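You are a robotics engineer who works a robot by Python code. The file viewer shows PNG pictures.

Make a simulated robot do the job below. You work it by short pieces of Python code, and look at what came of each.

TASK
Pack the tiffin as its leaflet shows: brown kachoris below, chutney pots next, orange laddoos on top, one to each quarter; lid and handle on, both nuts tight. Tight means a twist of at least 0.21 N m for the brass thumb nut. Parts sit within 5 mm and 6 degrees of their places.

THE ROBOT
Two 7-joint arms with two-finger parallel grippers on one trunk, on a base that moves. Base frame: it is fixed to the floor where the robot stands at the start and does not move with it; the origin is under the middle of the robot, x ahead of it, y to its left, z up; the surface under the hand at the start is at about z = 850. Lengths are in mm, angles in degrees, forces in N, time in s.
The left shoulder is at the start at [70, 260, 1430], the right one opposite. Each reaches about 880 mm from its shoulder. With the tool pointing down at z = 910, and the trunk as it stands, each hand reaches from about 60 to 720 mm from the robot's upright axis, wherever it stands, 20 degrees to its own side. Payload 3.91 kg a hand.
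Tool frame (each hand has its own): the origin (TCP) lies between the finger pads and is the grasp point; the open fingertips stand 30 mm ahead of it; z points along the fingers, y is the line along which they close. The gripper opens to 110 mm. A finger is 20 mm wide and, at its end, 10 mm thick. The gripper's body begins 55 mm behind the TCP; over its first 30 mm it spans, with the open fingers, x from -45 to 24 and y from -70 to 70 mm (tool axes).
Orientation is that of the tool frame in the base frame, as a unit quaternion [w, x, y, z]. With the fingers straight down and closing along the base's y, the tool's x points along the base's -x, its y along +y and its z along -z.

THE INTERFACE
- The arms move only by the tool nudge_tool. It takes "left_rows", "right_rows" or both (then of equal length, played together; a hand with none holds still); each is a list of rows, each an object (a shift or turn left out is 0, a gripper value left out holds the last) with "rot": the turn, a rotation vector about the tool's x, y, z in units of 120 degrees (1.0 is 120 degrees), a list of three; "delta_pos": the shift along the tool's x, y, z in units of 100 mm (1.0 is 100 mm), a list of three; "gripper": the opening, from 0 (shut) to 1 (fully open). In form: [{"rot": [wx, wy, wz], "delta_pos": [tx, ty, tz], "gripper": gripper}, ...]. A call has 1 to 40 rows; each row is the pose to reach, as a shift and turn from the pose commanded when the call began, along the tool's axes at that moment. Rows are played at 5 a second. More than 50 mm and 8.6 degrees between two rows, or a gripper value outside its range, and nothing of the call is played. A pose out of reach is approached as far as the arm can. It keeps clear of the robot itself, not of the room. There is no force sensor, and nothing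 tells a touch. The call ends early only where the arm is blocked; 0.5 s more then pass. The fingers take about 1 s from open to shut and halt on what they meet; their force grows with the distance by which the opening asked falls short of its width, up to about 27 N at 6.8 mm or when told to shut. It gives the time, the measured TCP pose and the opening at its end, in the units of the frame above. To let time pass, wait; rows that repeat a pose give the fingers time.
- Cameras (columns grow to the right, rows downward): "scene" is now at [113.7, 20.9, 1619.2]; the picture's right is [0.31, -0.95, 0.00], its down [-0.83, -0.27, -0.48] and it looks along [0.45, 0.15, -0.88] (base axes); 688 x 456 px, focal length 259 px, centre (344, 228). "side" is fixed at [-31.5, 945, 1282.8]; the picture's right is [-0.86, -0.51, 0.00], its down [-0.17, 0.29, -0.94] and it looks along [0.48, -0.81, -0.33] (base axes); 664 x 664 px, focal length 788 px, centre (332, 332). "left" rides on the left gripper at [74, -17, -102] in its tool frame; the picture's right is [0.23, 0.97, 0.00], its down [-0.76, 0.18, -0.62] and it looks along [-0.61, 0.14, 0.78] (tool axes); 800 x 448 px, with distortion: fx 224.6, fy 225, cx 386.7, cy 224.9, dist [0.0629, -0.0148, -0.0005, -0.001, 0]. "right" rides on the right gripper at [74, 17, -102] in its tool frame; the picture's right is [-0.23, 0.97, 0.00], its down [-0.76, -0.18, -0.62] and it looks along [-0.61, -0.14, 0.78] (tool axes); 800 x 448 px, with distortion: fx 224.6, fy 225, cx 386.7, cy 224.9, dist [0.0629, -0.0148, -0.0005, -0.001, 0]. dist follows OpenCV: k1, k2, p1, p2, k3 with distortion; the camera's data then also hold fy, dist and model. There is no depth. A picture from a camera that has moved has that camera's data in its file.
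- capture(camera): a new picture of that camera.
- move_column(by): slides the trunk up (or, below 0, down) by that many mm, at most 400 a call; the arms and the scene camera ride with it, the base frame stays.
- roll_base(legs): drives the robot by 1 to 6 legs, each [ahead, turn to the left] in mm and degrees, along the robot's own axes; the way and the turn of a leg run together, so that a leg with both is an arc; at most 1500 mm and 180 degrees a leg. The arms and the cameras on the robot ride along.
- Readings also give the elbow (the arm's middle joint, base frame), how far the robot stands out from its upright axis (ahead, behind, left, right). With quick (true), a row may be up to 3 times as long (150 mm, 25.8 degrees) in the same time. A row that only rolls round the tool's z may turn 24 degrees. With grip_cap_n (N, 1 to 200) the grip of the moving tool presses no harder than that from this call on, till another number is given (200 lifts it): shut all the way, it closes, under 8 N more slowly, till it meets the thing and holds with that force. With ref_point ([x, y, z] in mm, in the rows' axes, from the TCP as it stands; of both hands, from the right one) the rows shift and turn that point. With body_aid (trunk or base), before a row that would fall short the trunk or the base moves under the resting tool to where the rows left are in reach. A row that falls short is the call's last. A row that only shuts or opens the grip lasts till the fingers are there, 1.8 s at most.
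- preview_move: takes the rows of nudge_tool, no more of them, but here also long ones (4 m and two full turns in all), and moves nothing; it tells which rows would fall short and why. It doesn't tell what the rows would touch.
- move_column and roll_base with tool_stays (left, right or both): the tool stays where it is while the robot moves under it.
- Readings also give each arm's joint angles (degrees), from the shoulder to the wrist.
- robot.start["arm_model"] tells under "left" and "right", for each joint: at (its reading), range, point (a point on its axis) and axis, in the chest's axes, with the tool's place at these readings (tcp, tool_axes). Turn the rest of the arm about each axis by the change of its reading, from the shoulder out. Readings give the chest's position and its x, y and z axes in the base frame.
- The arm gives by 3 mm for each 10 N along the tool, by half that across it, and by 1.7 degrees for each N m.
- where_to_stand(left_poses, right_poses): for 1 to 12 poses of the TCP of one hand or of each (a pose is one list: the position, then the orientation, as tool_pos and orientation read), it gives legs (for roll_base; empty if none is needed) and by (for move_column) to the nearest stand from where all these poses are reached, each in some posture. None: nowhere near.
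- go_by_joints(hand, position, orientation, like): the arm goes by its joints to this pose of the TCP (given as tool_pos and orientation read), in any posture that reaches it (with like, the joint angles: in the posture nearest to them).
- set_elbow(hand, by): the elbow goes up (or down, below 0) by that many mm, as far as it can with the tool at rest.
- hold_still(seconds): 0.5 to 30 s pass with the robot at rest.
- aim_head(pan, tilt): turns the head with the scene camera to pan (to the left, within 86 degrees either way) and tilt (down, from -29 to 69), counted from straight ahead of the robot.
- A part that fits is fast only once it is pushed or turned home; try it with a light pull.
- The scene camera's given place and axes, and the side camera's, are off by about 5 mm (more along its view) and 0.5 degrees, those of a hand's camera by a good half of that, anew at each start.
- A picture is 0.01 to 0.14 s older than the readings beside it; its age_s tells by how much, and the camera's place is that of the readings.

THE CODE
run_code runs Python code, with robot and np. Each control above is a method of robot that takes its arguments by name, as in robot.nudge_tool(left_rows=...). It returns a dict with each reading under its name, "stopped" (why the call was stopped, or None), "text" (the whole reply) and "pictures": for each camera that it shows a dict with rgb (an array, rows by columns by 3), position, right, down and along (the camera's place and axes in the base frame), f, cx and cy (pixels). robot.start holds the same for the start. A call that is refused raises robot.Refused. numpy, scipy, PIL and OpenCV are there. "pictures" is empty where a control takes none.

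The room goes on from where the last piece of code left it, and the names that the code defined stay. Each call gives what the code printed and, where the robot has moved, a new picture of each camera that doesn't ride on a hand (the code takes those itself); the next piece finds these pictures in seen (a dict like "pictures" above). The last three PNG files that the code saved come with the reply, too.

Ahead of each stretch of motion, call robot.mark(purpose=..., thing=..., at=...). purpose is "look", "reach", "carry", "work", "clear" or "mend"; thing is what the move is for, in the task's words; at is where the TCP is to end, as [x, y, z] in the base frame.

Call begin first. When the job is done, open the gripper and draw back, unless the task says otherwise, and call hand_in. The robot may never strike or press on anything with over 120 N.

Request:
begin()

```text
The code runs in /workdir/runs/start0.
time_s: 0.0
left_tool_pos: [546.0, 370.0, 1133.6]
left_orientation: [0.0, -0.001, 1.0, 0.0]
left_gripper_width: 109.8
left_joint angles: [90.2, 45.2, -96.5, 89.4, -83.6, 0.2, 134.1]
left_elbow: [356.8, 505.2, 1428.1]
right_tool_pos: [619.7, -128.3, 1070.4]
right_orientation: [0.0, 0.0, 1.0, 0.0]
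right_gripper_width: 110.2
right_joint angles: [39.8, -11.3, -1.8, 72.9, -18.2, -114.5, 25.3]
right_elbow: [332.2, -185.1, 1167.2]
trunk travel left (down, up): [-940.0, 0.0]
robot x, y, heading: [1.3, 1.3, 0.2]
stands out: [670.0, 284.0, 581.0, 327.0]
chest position: [0.4, 0.0, 1430.1]
chest axes: [[1.0, 0.0, -0.0002], [0.0, 1.0, -0.0002], [0.0002, 0.0002, 1.0]]
head pan, tilt: [18.1, 61.4]
at 0 s; pictures: scene, side
```

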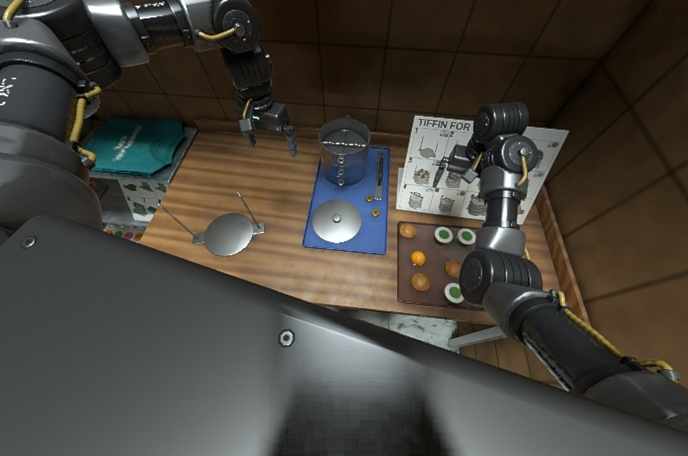

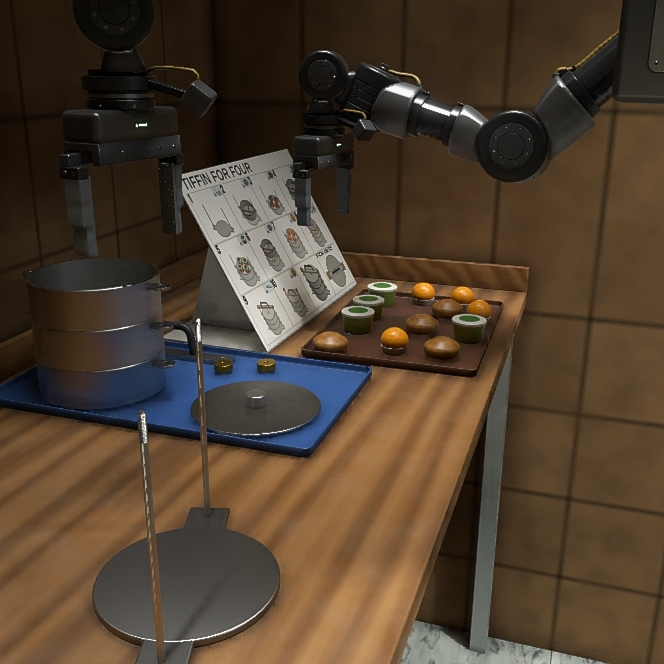

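```python
from PIL import Image
import cv2, json
print(robot.start.keys())
print(robot.start['arm_model'])
P={}
for c in ['scene','side','left','right']:
    r=robot.capture(camera=c)
    p=r['pictures'][c]; P[c]=p
    print(c,{k:v for k,v in p.items() if k!='rgb'})
    Image.fromarray(p['rgb']).save(f'{c}0.png')
def up(rgb,box,s,name):
    x0,y0,x1,y1=box
    im=cv2.resize(rgb[y0:y1,x0:x1],None,fx=s,fy=s,interpolation=cv2.INTER_CUBIC)
    Image.fromarray(im).save(name)
up(P['left']['rgb'],(0,0,800,448),2,'l.png')
up(P['right']['rgb'],(0,0,800,448),2,'r.png')
up(P['side']['rgb'],(170,140,370,360),6,'s.png')
```

```text
dict_keys(['stopped', 'text', 'time_s', 'left_tool_pos', 'left_orientation', 'left_gripper_width', 'left_joint angles', 'left_elbow', 'right_tool_pos', 'right_orientation', 'right_gripper_width', 'right_joint angles', 'right_elbow', 'trunk travel left (down, up)', 'robot x, y, heading', 'stands out', 'chest position', 'chest axes', 'head pan, tilt', 'pictures', 'arm_model'])
{'left': {'at': [90.23, 45.24, -96.51, 89.36, -83.65, 0.23, 134.12], 'range': [[-66.0, 170.0], [-23.0, 147.0], [-147.0, 147.0], [2.0, 144.0], [-84.0, 84.0], [-115.0, 115.0], [-172.0, 172.0]], 'point': [[69.7, 187.6, 0.1], [69.7, 259.9, 0.1], [149.6, 340.5, 0.5], [358.0, 506.9, -2.1], [545.3, 368.7, -27.7], [545.5, 368.9, -105.2], [545.5, 368.9, -160.2]], 'axis': [[0.0, -1.0, -0.0002], [-0.0042, -0.0002, 1.0], [-0.7041, -0.7101, -0.0031], [-0.0764, 0.08, -0.9939], [-0.6962, -0.7178, -0.0043], [-0.7178, 0.6962, -0.0001], [-0.0002, -0.0001, 1.0]], 'slides': [False, False, False, False, False, False, False], 'tcp': [545.5, 368.9, -295.2], 'tool_axes': [[-1.0, 0.0, -0.0002], [0.0, 1.0, 0.0001], [0.0002, 0.0001, -1.0]]}, 'right': {'at': [39.8, -11.3, -1.85, 72.9, -18.18, -114.54, 25.33], 'range':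 [[-66.0, 170.0], [-23.0, 147.0], [-147.0, 147.0], [2.0, 144.0], [-84.0, 84.0], [-115.0, 115.0], [-172.0, 172.0]], 'point': [[69.7, -188.0, 0.1], [69.7, -260.4, 0.0], [141.0, -238.1, -85.5], [331.0, -185.2, -265.0], [554.9, -159.4, -201.5], [618.6, -129.2, -169.3], [618.6, -129.2, -224.3]], 'axis': [[0.0, -1.0, -0.0002], [-0.7681, 0.0001, -0.6403], [0.6279, 0.196, -0.7532], [0.1501, -0.9801, -0.1299], [0.3756, 0.1781, -0.9095], [0.428, -0.9038, -0.0002], [0.0003, 0.0004, -1.0]], 'slides': [False, False, False, False, False, False, False], 'tcp': [618.7, -129.1, -359.3], 'tool_axes': [[-1.0, -0.0001, -0.0003], [-0.0001, 1.0, 0.0004], [0.0003, 0.0004, -1.0]]}}
scene {'position': array([ 113.7,   20.9, 1619.2]), 'right': array([ 3.104e-01, -9.506e-01,  1.000e-04]), 'down': array([-0.8348, -0.2726, -0.4784]), 'along': array([ 0.4548,  0.1484, -0.8781]), 'f': 259.0, 'cx': 344.0, 'cy': 228.0, 'age_s': 0.044}
side {'position': array([ -31.5,  945. , 1282.8]), 'right': array([-0.8587, -0.5124,  0.    ]), 'down': array([-0.1705,  0.2857, -0.943 ]), 'along': array([ 0.4832, -0.8098, -0.3327]), 'f': 787.5, 'cx': 332.0, 'cy': 332.0, 'age_s': 0.124}
left {'position': array([ 472.5,  351.8, 1236.4]), 'right': array([-0.2272,  0.9738, -0.001 ]), 'down': array([0.7606, 0.1781, 0.6243]), 'along': array([ 0.6082,  0.141 , -0.7812]), 'f': 224.6, 'cx': 386.7, 'cy': 224.9, 'fy': 225.0, 'dist': array([ 0.0629, -0.0148, -0.0005, -0.001 ,  0.    ]), 'model': 'radial', 'age_s': 0.031}
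right {'position': array([ 547. , -110.4, 1172.6]), 'right': array([0.2268, 0.974 , 0.    ]), 'down': array([ 0.7617, -0.1774,  0.6232]), 'along': array([ 0.607 , -0.1413, -0.782 ]), 'f': 224.6, 'cx': 386.7, 'cy': 224.9, 'fy': 225.0, 'dist': array([ 0.0629, -0.0148, -0.0005, -0.001 ,  0.    ]), 'model': 'radial', 'age_s': 0.019}
at 0 s; pictures: l.png, r.png, s.png
```

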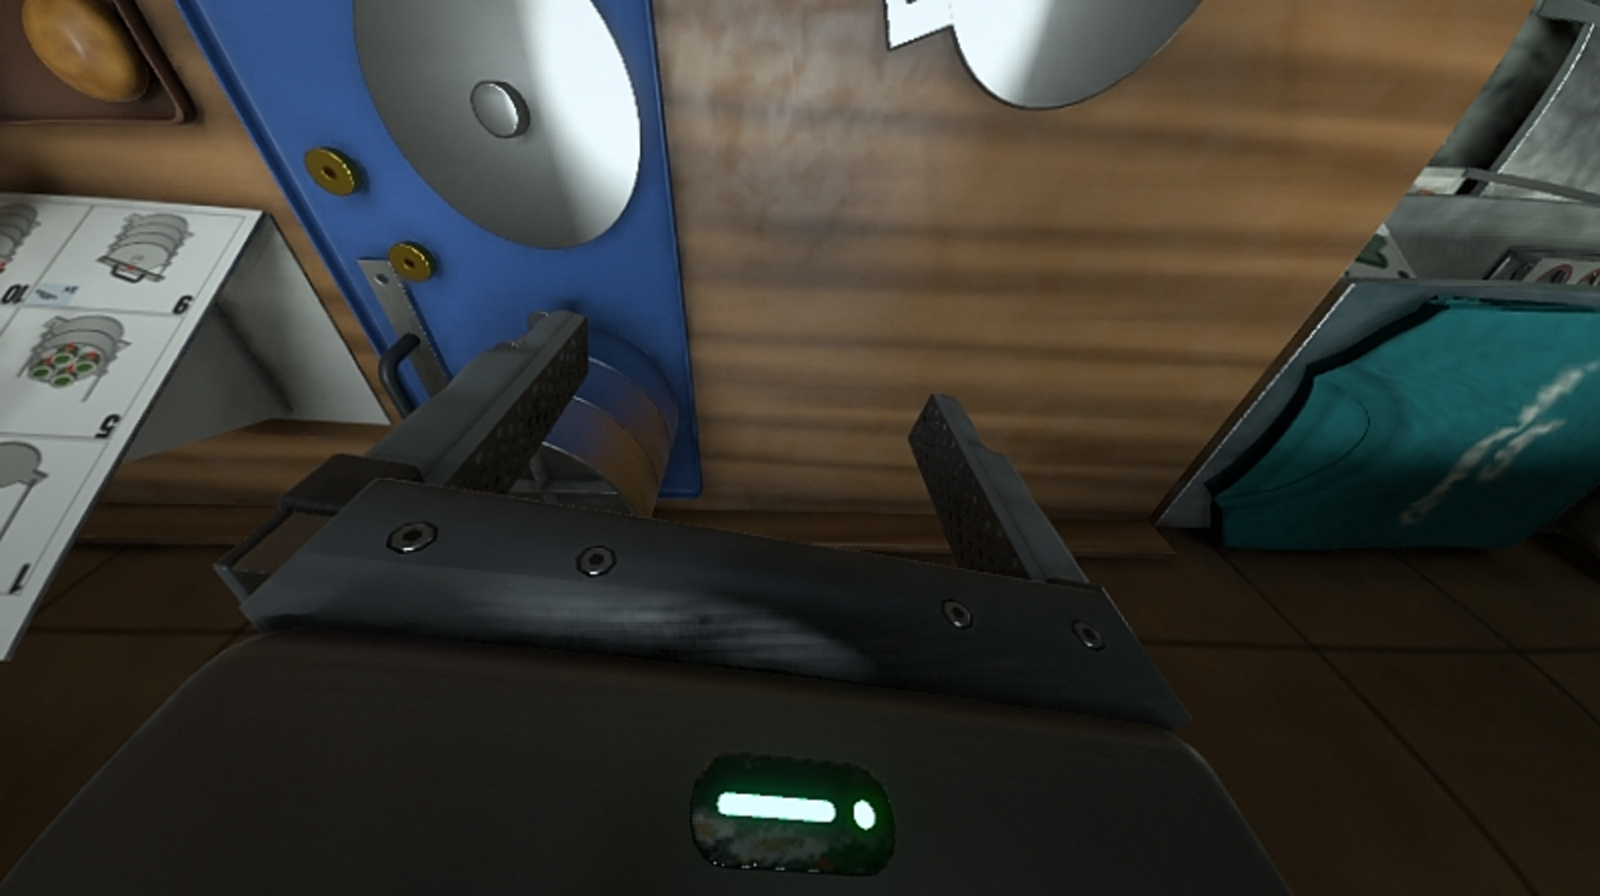

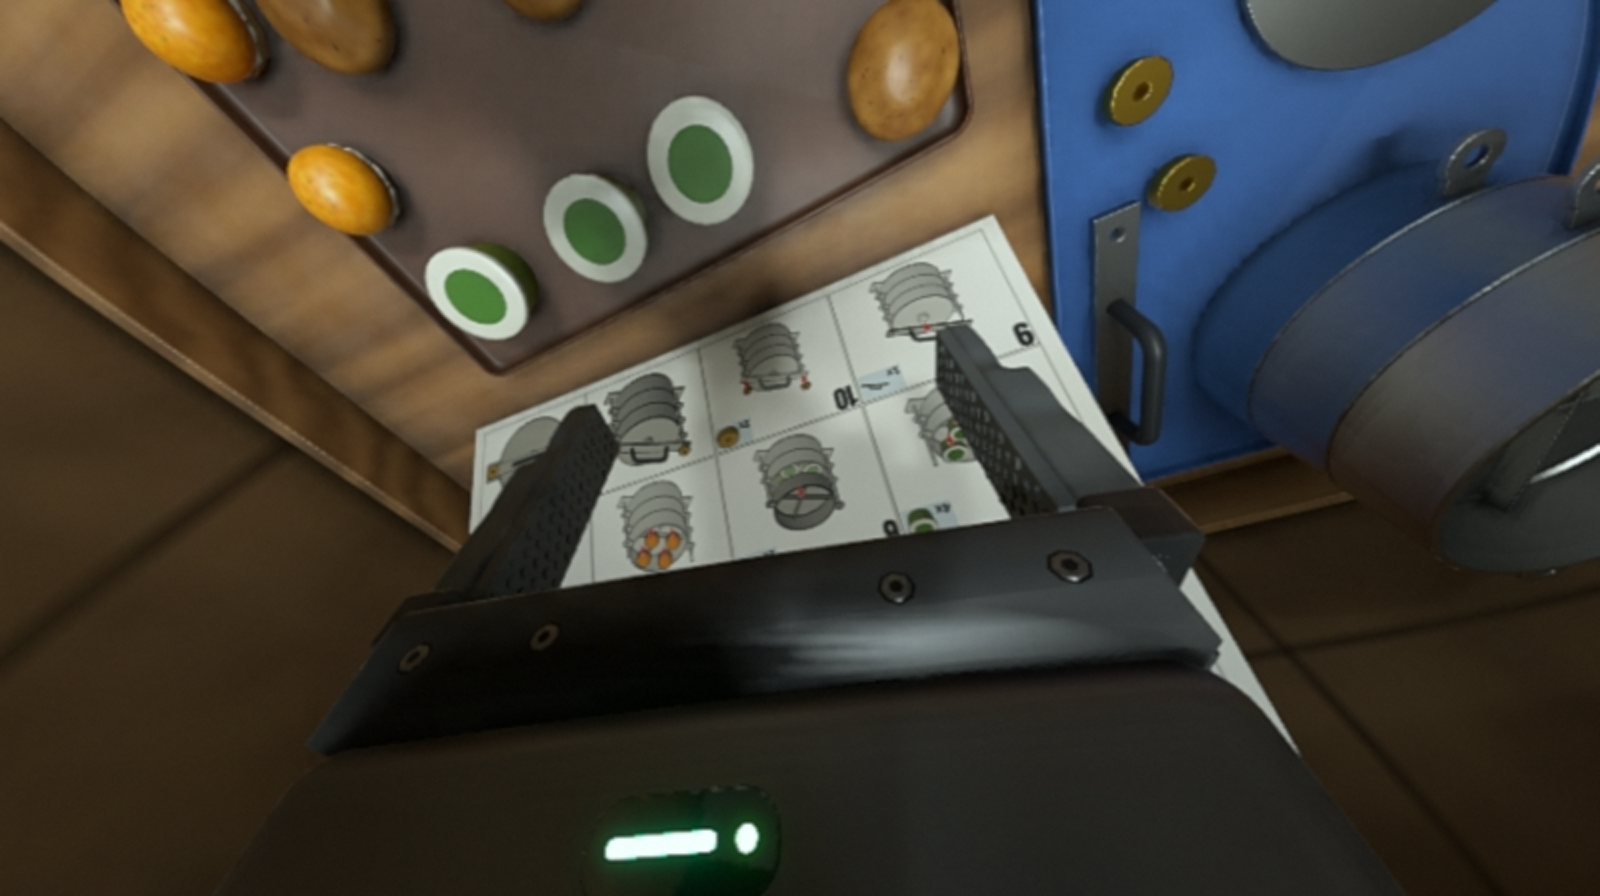

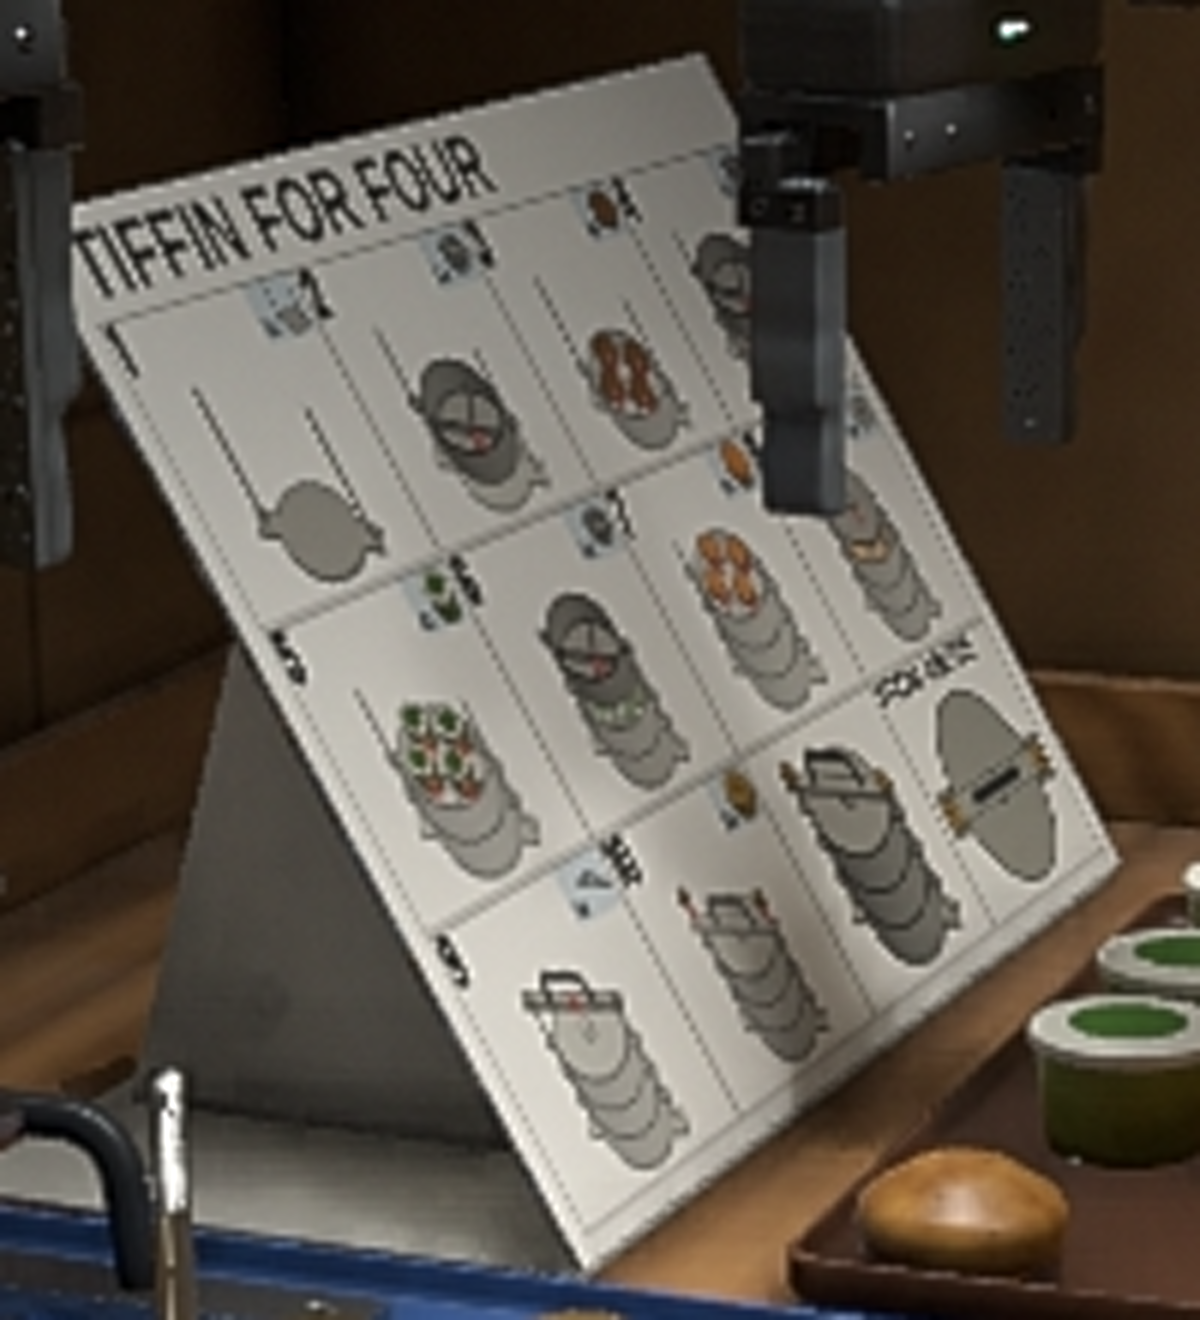

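```python
up(P['scene']['rgb'],(140,100,400,290),6,'a.png')
up(P['side']['rgb'],(0,240,380,480),4,'b.png')
up(P['side']['rgb'],(60,300,330,664),4,'c.png')
```

```text
at 0 s; pictures: a.png, b.png, c.png
```

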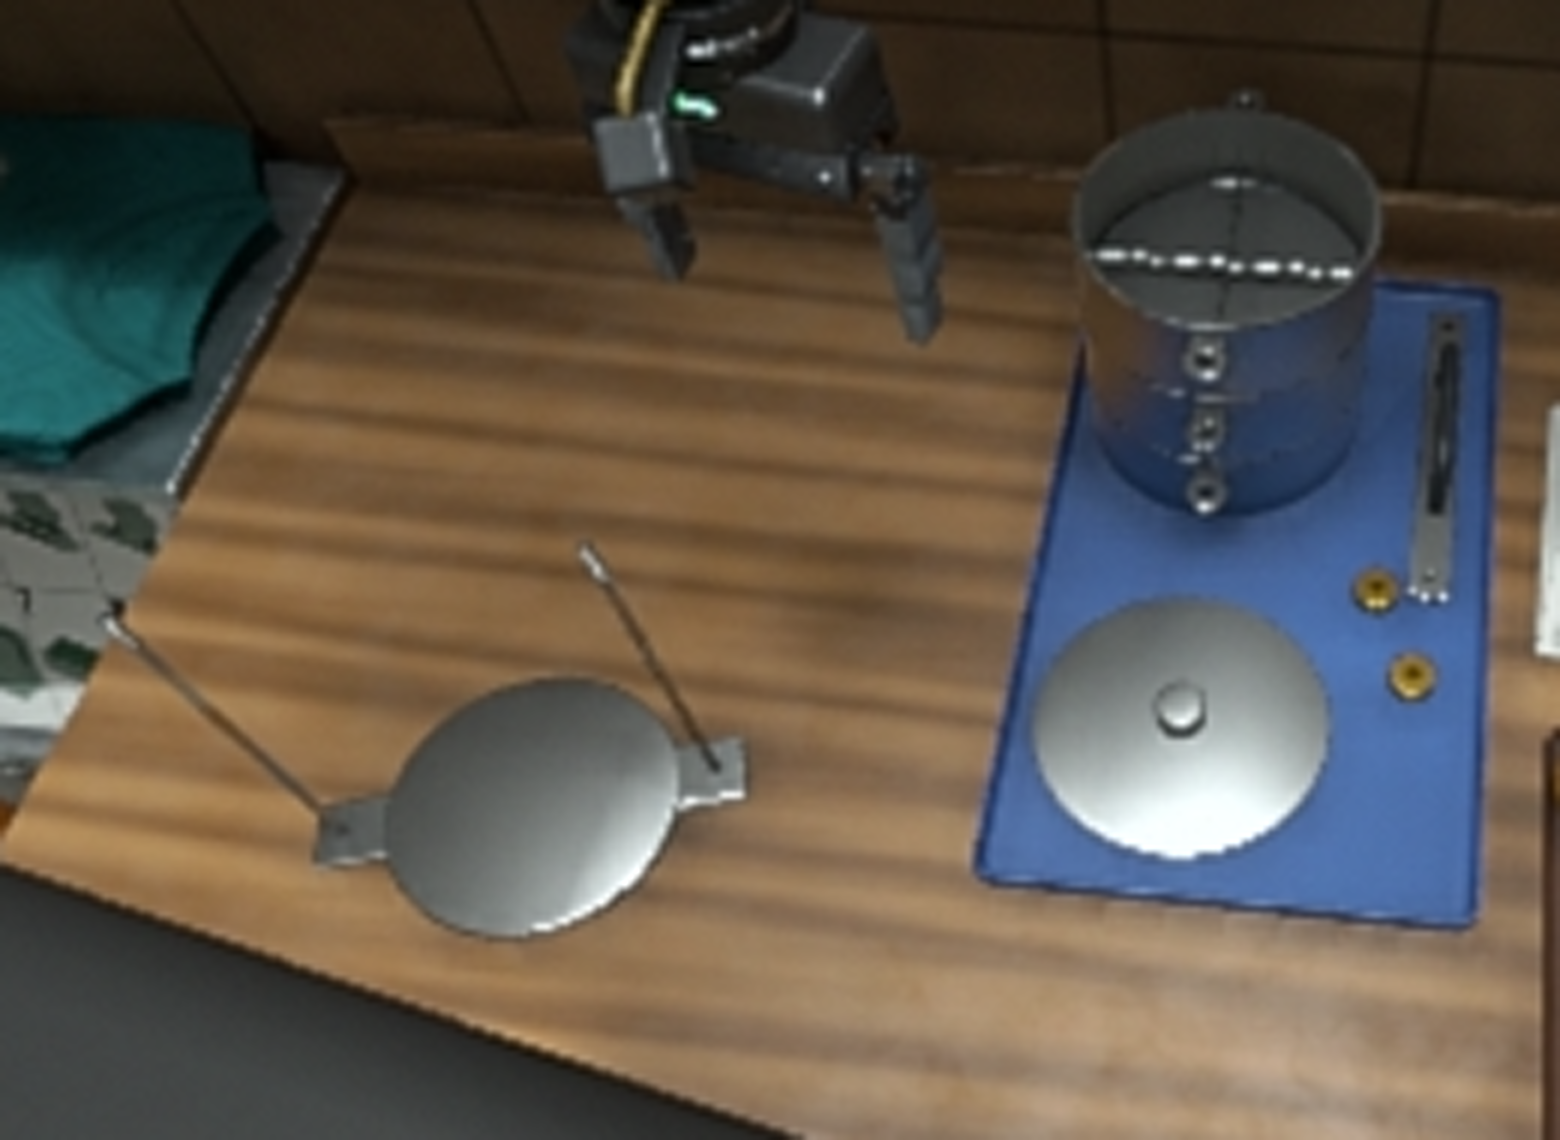

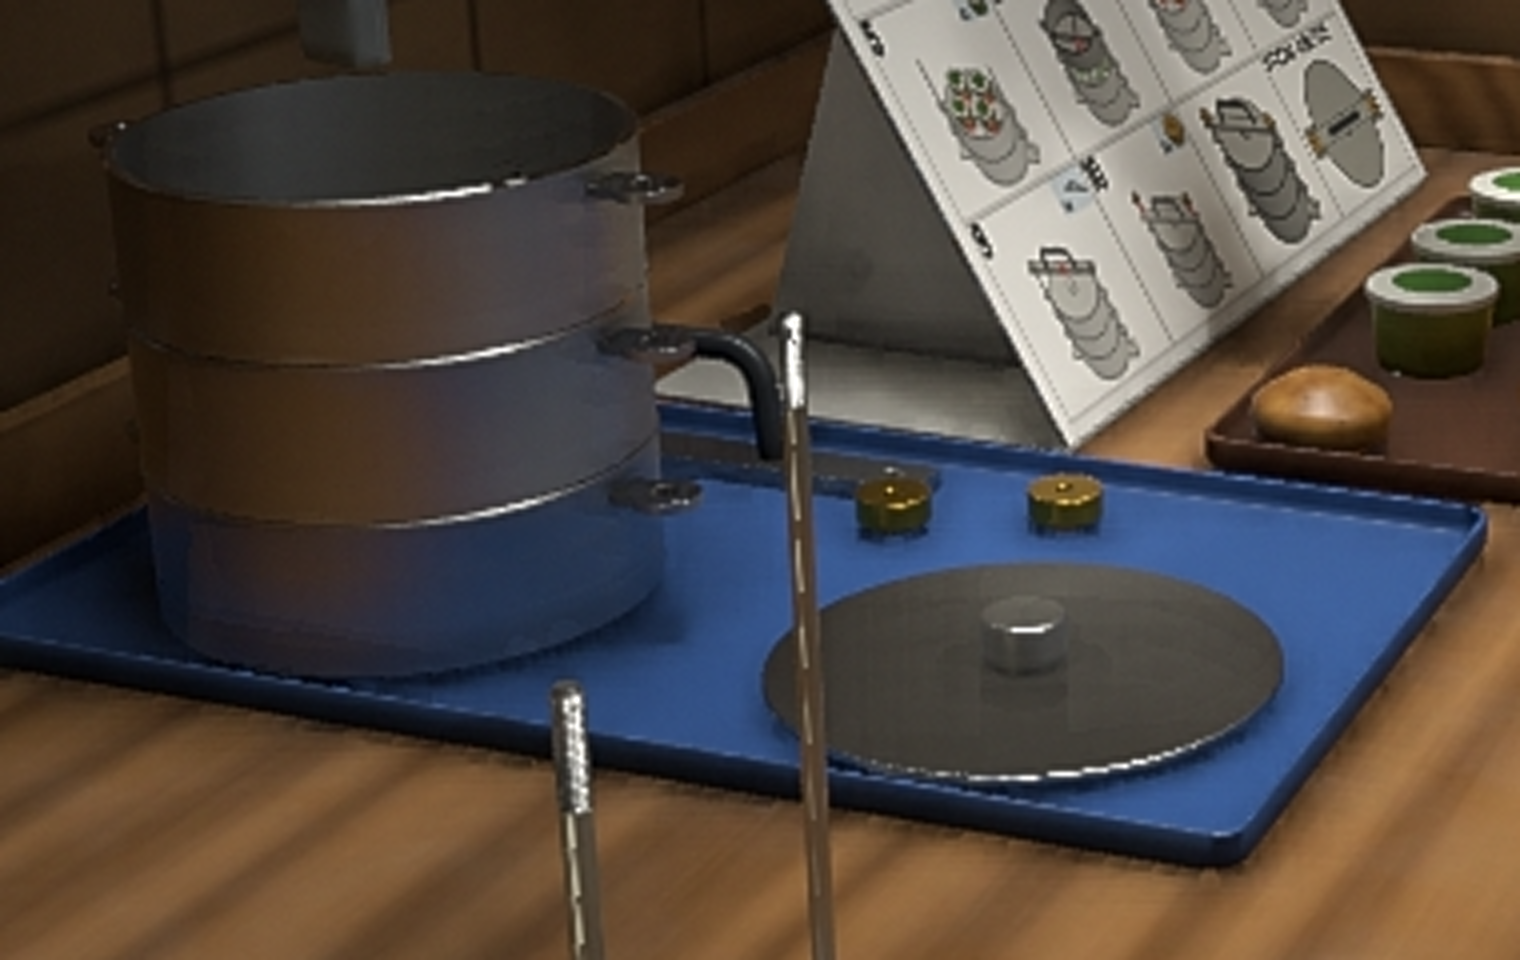

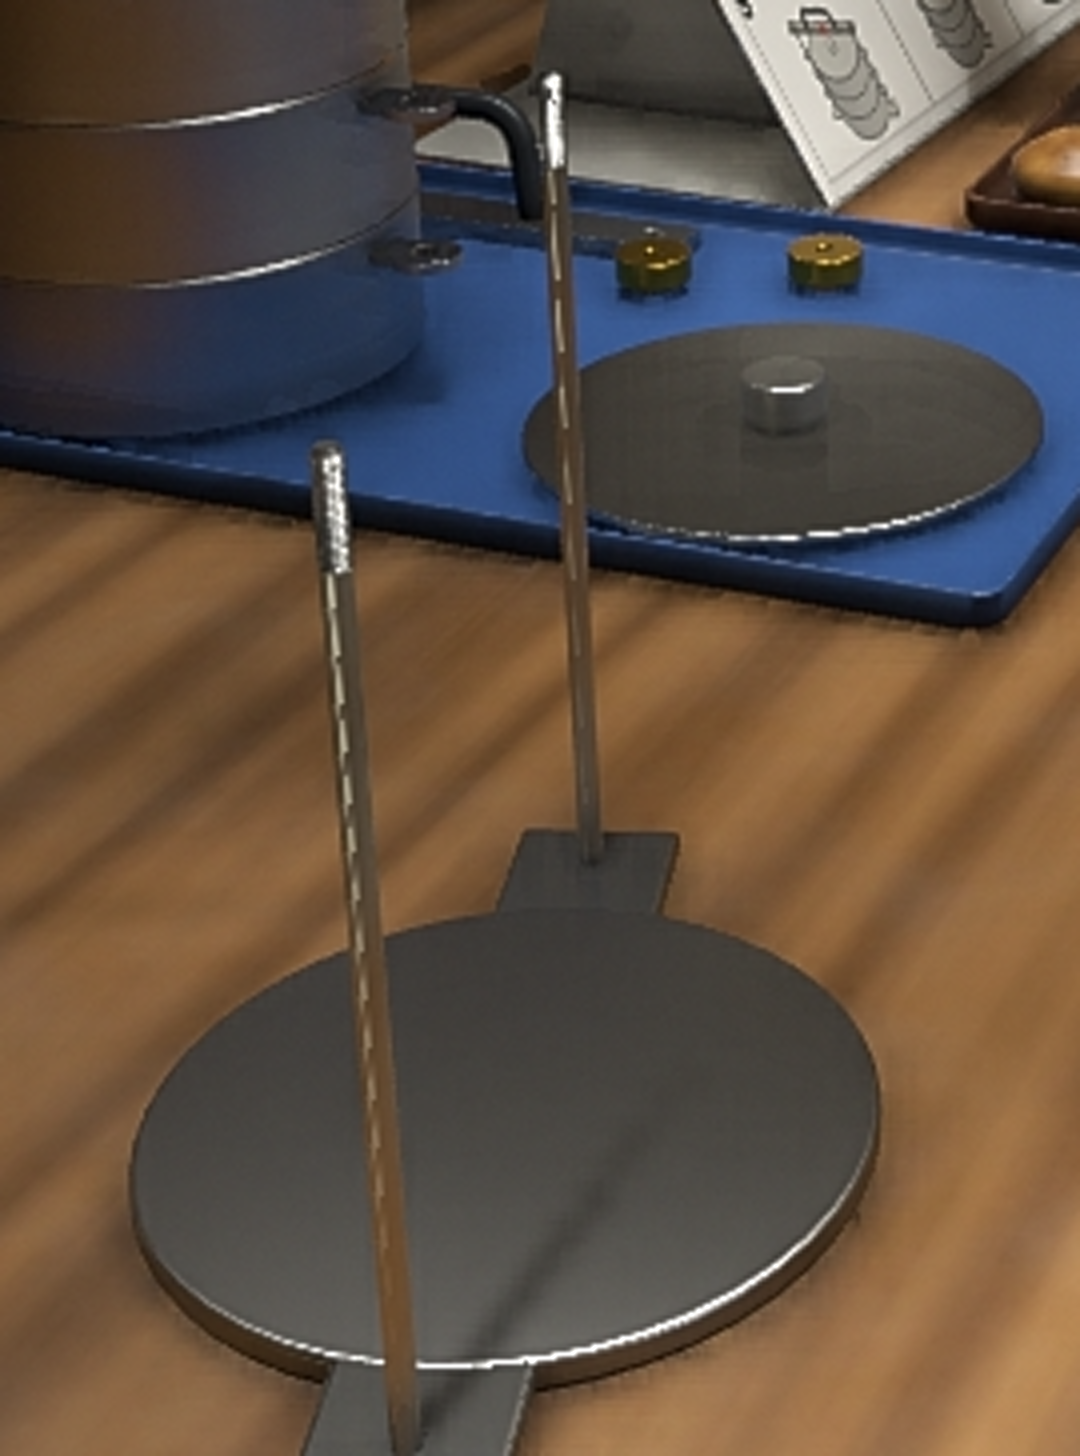

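```python
from scipy.spatial.transform import Rotation as Rot
from scipy.optimize import least_squares
np.set_printoptions(precision=2,suppress=True,linewidth=150)
def Kd(p):
    K=np.array([[p['f'],0,p['cx']],[0,p.get('fy',p['f']),p['cy']],[0,0,1.]])
    d=np.array(p.get('dist',np.zeros(5)),float)
    return K,d
def Rc(p):
    R=np.array([p['right'],p['down'],p['along']],float).T
    U,_,V=np.linalg.svd(R); return U@V
def ray(p,uv):
    K,d=Kd(p)
    n=cv2.undistortPointsIter(np.array(uv,float).reshape(-1,1,2),K,d,None,None,(3,100,1e-9)).reshape(2)
    v=Rc(p)@np.array([n[0],n[1],1]); return np.array(p['position'],float),v/np.linalg.norm(v)
def proj(p,X):
    K,d=Kd(p); X=np.atleast_2d(np.array(X,float))
    Xc=(X-p['position'])@Rc(p)
    return cv2.projectPoints(Xc,np.zeros(3),np.zeros(3),K,d)[0].reshape(-1,2)
def onz(p,uv,z):
    o,v=ray(p,uv); return o+v*(z-o[2])/v[2]
def tri(*obs):
    A=np.zeros((3,3));b=np.zeros(3);rs=[]
    for p,uv in obs:
        o,v=ray(p,uv);M=np.eye(3)-np.outer(v,v);A+=M;b+=M@o;rs.append((o,M))
    X=np.linalg.solve(A,b)
    return X,np.array([np.linalg.norm(M@(X-o)) for o,M in rs])
def z2(u,v,x0,y0,s): return (x0+(u+.5)/s-.5,y0+(v+.5)/s-.5)
A=lambda u,v:(P['scene'],z2(u,v,140,100,6))
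B=lambda u,v:(P['side'],z2(u,v,0,240,4))
C=lambda u,v:(P['side'],z2(u,v,60,300,4))
L=lambda u,v:(P['left'],z2(u,v,0,0,2))
Rr=lambda u,v:(P['right'],z2(u,v,0,0,2))
print('rodR top',tri(A(585,545),C(551,75)))
print('rodR base',tri(A(716,768),C(591,861)))
print('rodL top',tri(A(105,620),C(325,442)))
print('rodL base',tri(A(340,830),C(405,1448)))
print('lid knob',tri(A(1181,703),B(1023,614),L(494,108)))
print('nut1',tri(A(1375,588),B(893,490),L(409,261),Rr(1186,184)))
print('nut2',tri(A(1412,675),B(1065,487),L(329,172),Rr(1142,91)))
print('ear top',tri(A(1205,358),B(648,184)))
print('ear mid',tri(A(1207,428),B(660,340)))
print('ear bot',tri(A(1206,492),B(668,490),Rr(1477,152)))
print('ear far',tri(A(1245,100),B(112,130)))
print('handle hole',tri(A(1430,577),B(897,472),Rr(1119,233),L(381,279)))
print('handle hole far',onz(*A(1449,327),857))
print('tray corner',tri(A(980,878),B(1238,835)))
```

```text
rodR top (array([ 423.77,  423.56, 1056.58]), array([1.38, 1.38]))
rodR base (array([423.87, 425.03, 849.8 ]), array([0.41, 0.41]))
rodL top (array([ 323.12,  600.04, 1059.18]), array([0.4, 0.4]))
rodL base (array([323.36, 602.41, 852.33]), array([0.59, 0.59]))
lid knob (array([533.61, 185.48, 868.1 ]), array([2.03, 4.18, 5.24]))
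nut1 (array([648.83, 106.51, 863.02]), array([3.28, 5.65, 5.23, 3.79]))
nut2 (array([597.72,  70.83, 862.69]), array([3.86, 5.74, 4.62, 3.97]))
ear top (array([ 665.15,  212.6 , 1000.22]), array([1.89, 1.89]))
ear mid (array([665.  , 212.15, 946.14]), array([1.41, 1.41]))
ear bot (array([658.73, 216.23, 897.12]), array([4.6 , 2.89, 3.96]))
ear far (array([869.35, 255.97, 998.99]), array([0.15, 0.15]))
handle hole (array([670.19,  78.76, 857.63]), array([4.17, 5.84, 4.72, 4.61]))
handle hole far [871.66 113.5  857.  ]
tray corner (array([408.12, 257.66, 851.41]), array([1.34, 1.34]))
at 0 s; pictures: none, as the robot has not moved
```

```python
def gam(rgb,g=0.6): return (255*(rgb/255.)**g).astype(np.uint8)
up(gam(P['side']['rgb']),(40,0,400,270),4,'a.png')
up(gam(P['side']['rgb']),(290,260,540,390),6,'b.png')
a=cv2.resize(gam(P['left']['rgb'])[140:280,200:380],None,fx=5,fy=5,interpolation=cv2.INTER_CUBIC)
b=cv2.resize(gam(P['right']['rgb'])[160:300,680:800],None,fx=5,fy=5,interpolation=cv2.INTER_CUBIC)
Image.fromarray(np.hstack([a,b])).save('c.png')
```

```text
at 0 s; pictures: a.png, b.png, c.png
```

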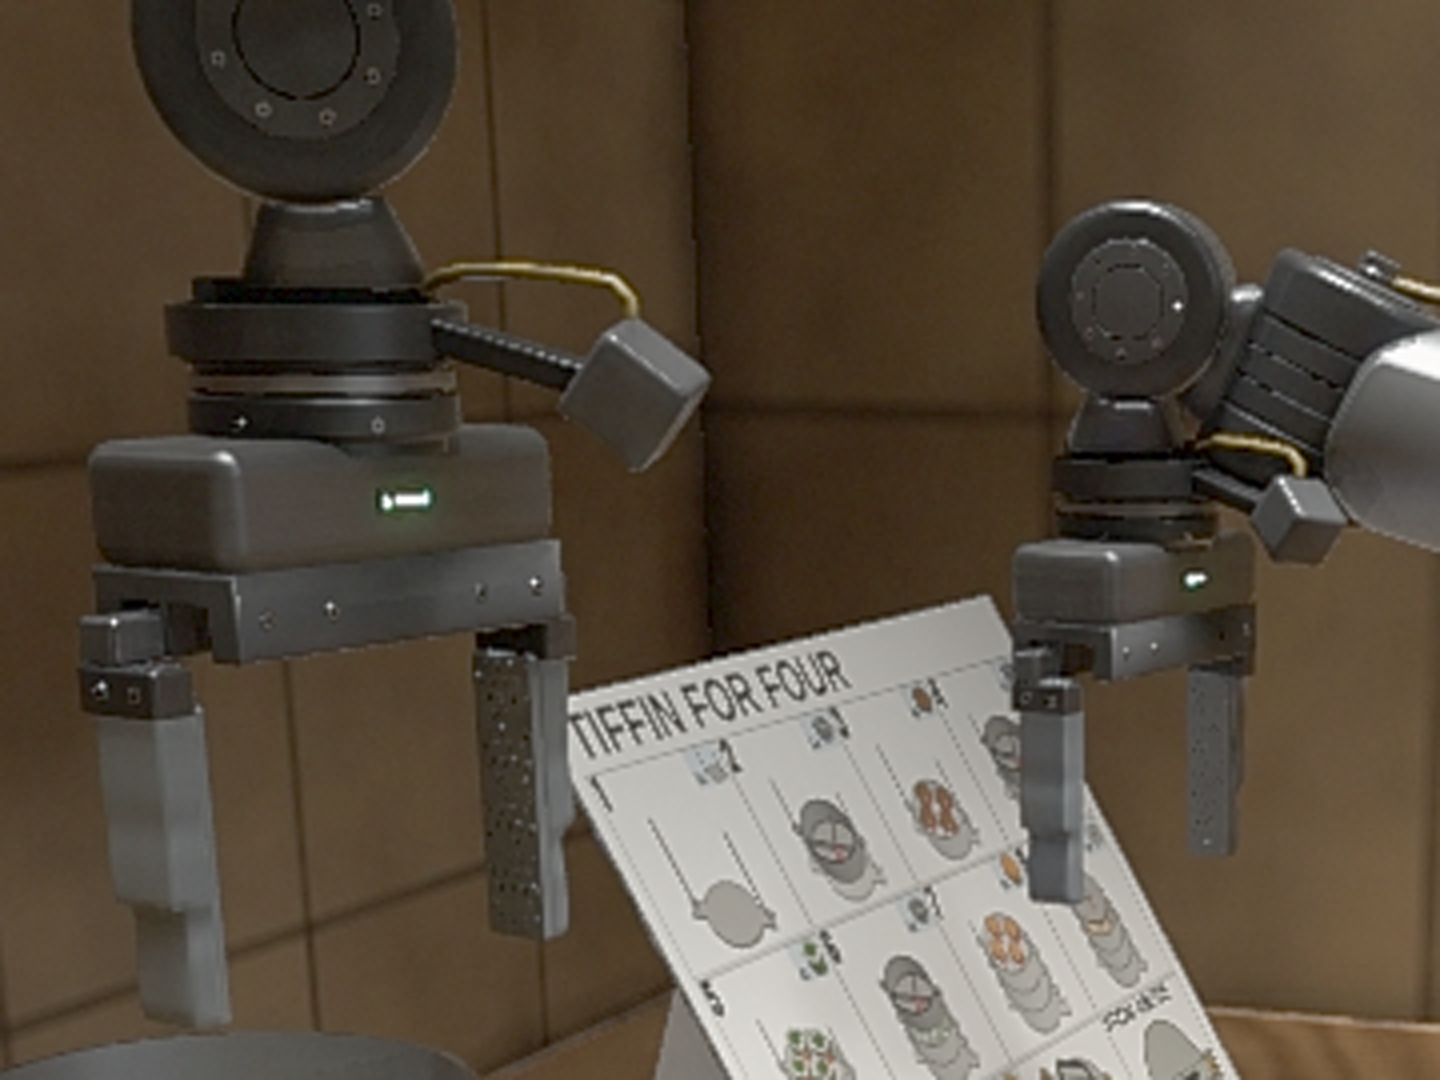

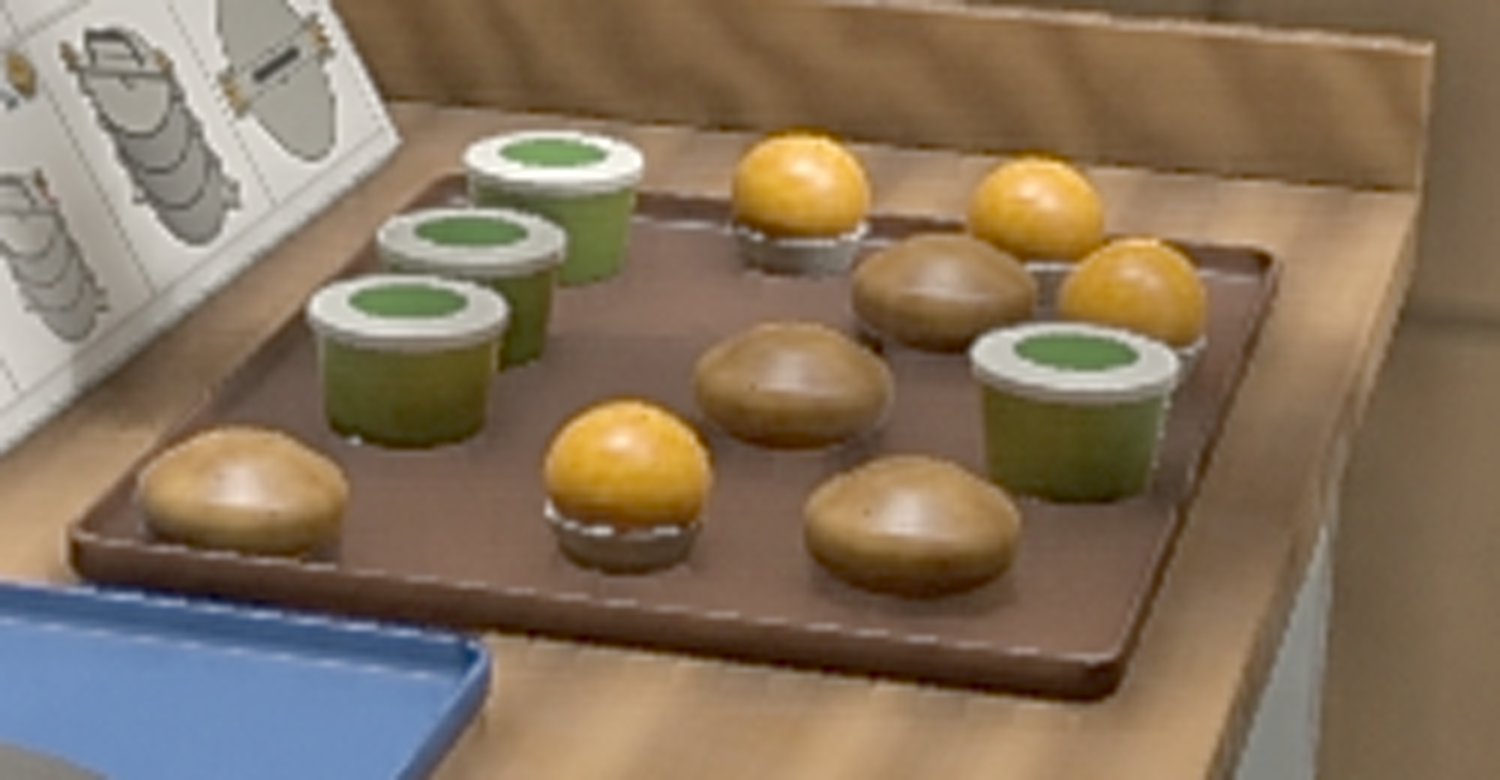

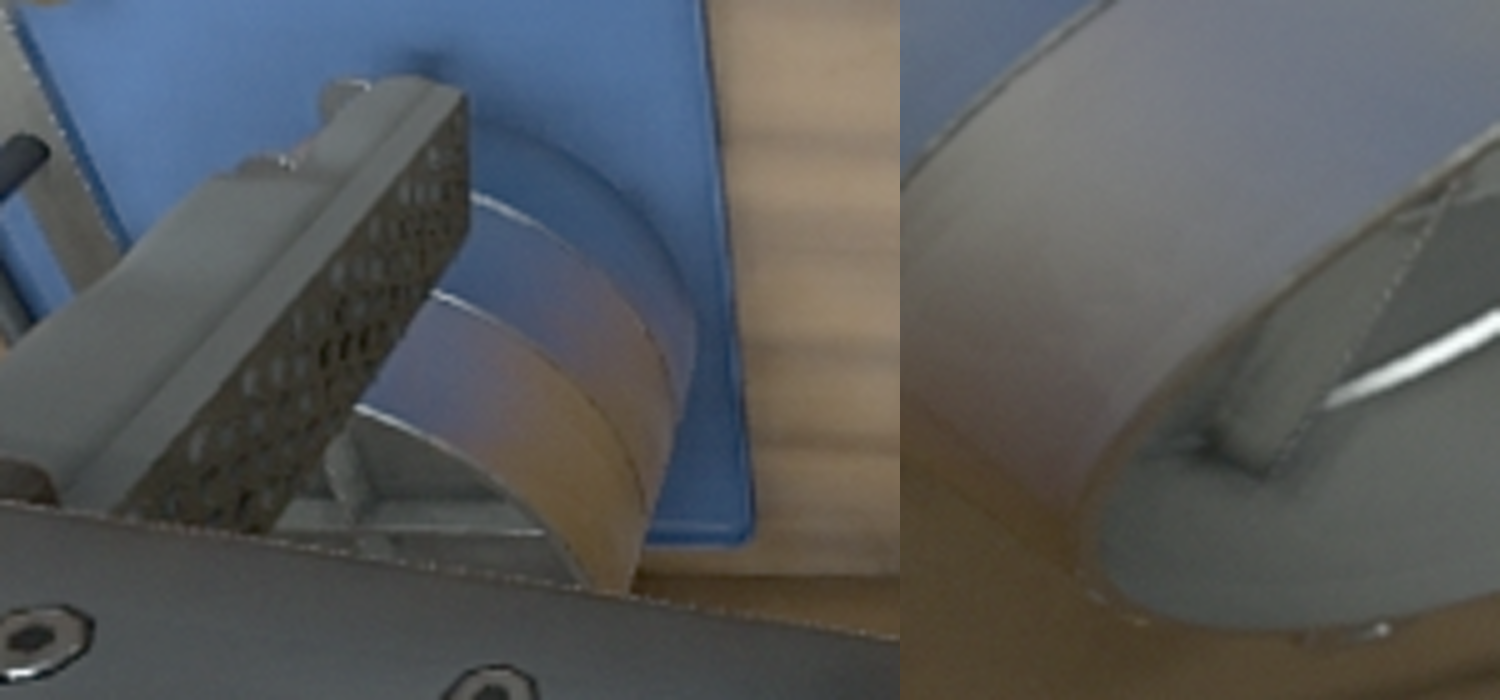

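```python
S=P['scene'];SD=P['side']
for uv in [(150,251),(300,300),(400,313),(500,325),(139,243)]: print('edge',onz(S,uv,848))
for uv in [(525,300),(420,650),(470,470)]: print('edge side',onz(SD,uv,848))
Bf=lambda u,v:(SD,z2(u,v,290,260,6))
food={'k1':(243,492,868),'k2':(912,525,868),'k3':(793,385,868),'k4':(944,293,868),
'p1':(408,302,895),'p2':(470,232,895),'p3':(553,153,895),'p4':(1076,352,895),
'l1':(628,470,880),'l2':(801,190,880),'l3':(1037,213,880),'l4':(1133,297,880)}
for k,(u,v,z) in food.items():
    X=onz(*Bf(u,v),z); print(k,X,proj(S,X)[0],proj(P['right'],X)[0]*2)
print(tri(Bf(408,300),Rr(700,163)),tri(Bf(470,231),Rr(595,231)),tri(Bf(553,152),Rr(474,295)))
print(tri(Bf(243,492),Rr(904,66),(S,(407.5,230.5))),tri(Bf(801,190),Rr(340,189)))
up(gam(S['rgb'],.8),(380,190,560,330),8,'a.png')
AM=robot.start['arm_model']
def fk(side,q,full=False):
    m=AM[side]; R=np.eye(3); t=np.zeros(3); pts=[];axs=[]
    for i in range(7):
        a=np.array(m['axis'][i]);a=a/np.linalg.norm(a);p=np.array(m['point'][i])
        pts.append(R@p+t);axs.append(R@a)
        Ri=Rot.from_rotvec(a*np.radians(q[i]-m['at'][i])).as_matrix()
        t=R@(p-Ri@p)+t; R=R@Ri
    pos=R@np.array(m['tcp'])+t; Rt=R@np.array(m['tool_axes']).T
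    return (pos,Rt,np.array(pts),np.array(axs)) if full else (pos,Rt)
for s in ['left','right']:
    print(fk(s,np.zeros(7),True))
```

```text
edge [237.82 721.36 848.  ]
edge [243.37 199.46 848.  ]
edge [298.43 -88.32 848.  ]
edge [ 353.77 -362.97  848.  ]
edge [250.57 774.31 848.  ]
edge side [ 381.59 -453.68  848.  ]
edge side [162.53 486.93 848.  ]
edge side [232.94 203.22 848.  ]
k1 [550.87 -25.26 868.  ] [398.59 230.14] [945.16  33.83]
k2 [394.75 -90.48 868.  ] [408.85 280.11] [ 725.09 -497.25]
k3 [ 465.92 -174.39  868.  ] [440.58 266.84] [ 577.61 -132.11]
k4 [ 463.06 -271.79  868.  ] [473.18 277.3 ] [369.91 -65.94]
p1 [ 551.09 -111.62  895.  ] [427.13 233.55] [772.56  90.74]
p2 [ 567.33 -176.66  895.  ] [448.67 234.89] [657.58 167.96]
p3 [ 584.32 -259.94  895.  ] [476.32 237.66] [530.28 240.29]
p4 [ 381.62 -163.41  895.  ] [435.59 289.36] [ 495.4  -447.51]
l1 [459.33 -60.44 880.  ] [404.17 256.46] [ 854.16 -285.76]
l2 [ 525.67 -308.98  880.  ] [489.16 260.78] [388.18 131.93]
l3 [ 455.76 -322.82  880.  ] [492.74 283.6 ] [235.07 -57.24]
l4 [ 401.98 -260.23  880.  ] [469.08 294.5 ] [ 264.33 -307.73]
(array([ 573.03, -156.07,  879.68]), array([2.25, 2.25])) (array([ 591.8 , -227.95,  878.19]), array([2.58, 2.58])) (array([ 611.3 , -320.66,  877.02]), array([3.68, 3.68]))
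(array([560.96, -47.9 , 861.16]), array([3.63, 5.11, 6.24])) (array([ 545.08, -362.22,  865.31]), array([4.29, 4.29]))
(array([  69.91,  260.01, -877.86]), array([[-1., -0.,  0.],
       [-0.,  1.,  0.],
       [-0.,  0., -1.]]), array([[  69.7 ,  187.6 ,    0.1 ],
       [  69.69,  259.9 ,    0.11],
       [  69.75,  259.94, -113.38],
       [ 100.82,  260.02, -378.26],
       [  69.79,  259.98, -610.36],
       [  69.86,  259.99, -687.86],
       [  69.89,  260.  , -742.86]]), array([[ 0., -1., -0.],
       [ 1., -0.,  0.],
       [-0., -0.,  1.],
       [-0., -1., -0.],
       [ 1., -0.,  0.],
       [-0., -1., -0.],
       [-0., -0.,  1.]]))
(array([  70.  , -260.24, -878.  ]), array([[-1.,  0.,  0.],
       [ 0.,  1.,  0.],
       [-0.,  0., -1.]]), array([[  69.7 , -188.  ,    0.1 ],
       [  69.65, -260.4 ,    0.02],
       [  69.69, -260.34, -113.52],
       [ 100.78, -260.31, -378.38],
       [  69.9 , -260.36, -610.49],
       [  69.91, -260.31, -688.  ],
       [  69.9 , -260.31, -743.  ]]), array([[ 0., -1., -0.],
       [-1., -0., -0.],
       [ 0.,  0., -1.],
       [-0., -1., -0.],
       [-1.,  0., -0.],
       [-0., -1., -0.],
       [ 0.,  0., -1.]]))
at 0 s; pictures: a.png
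```

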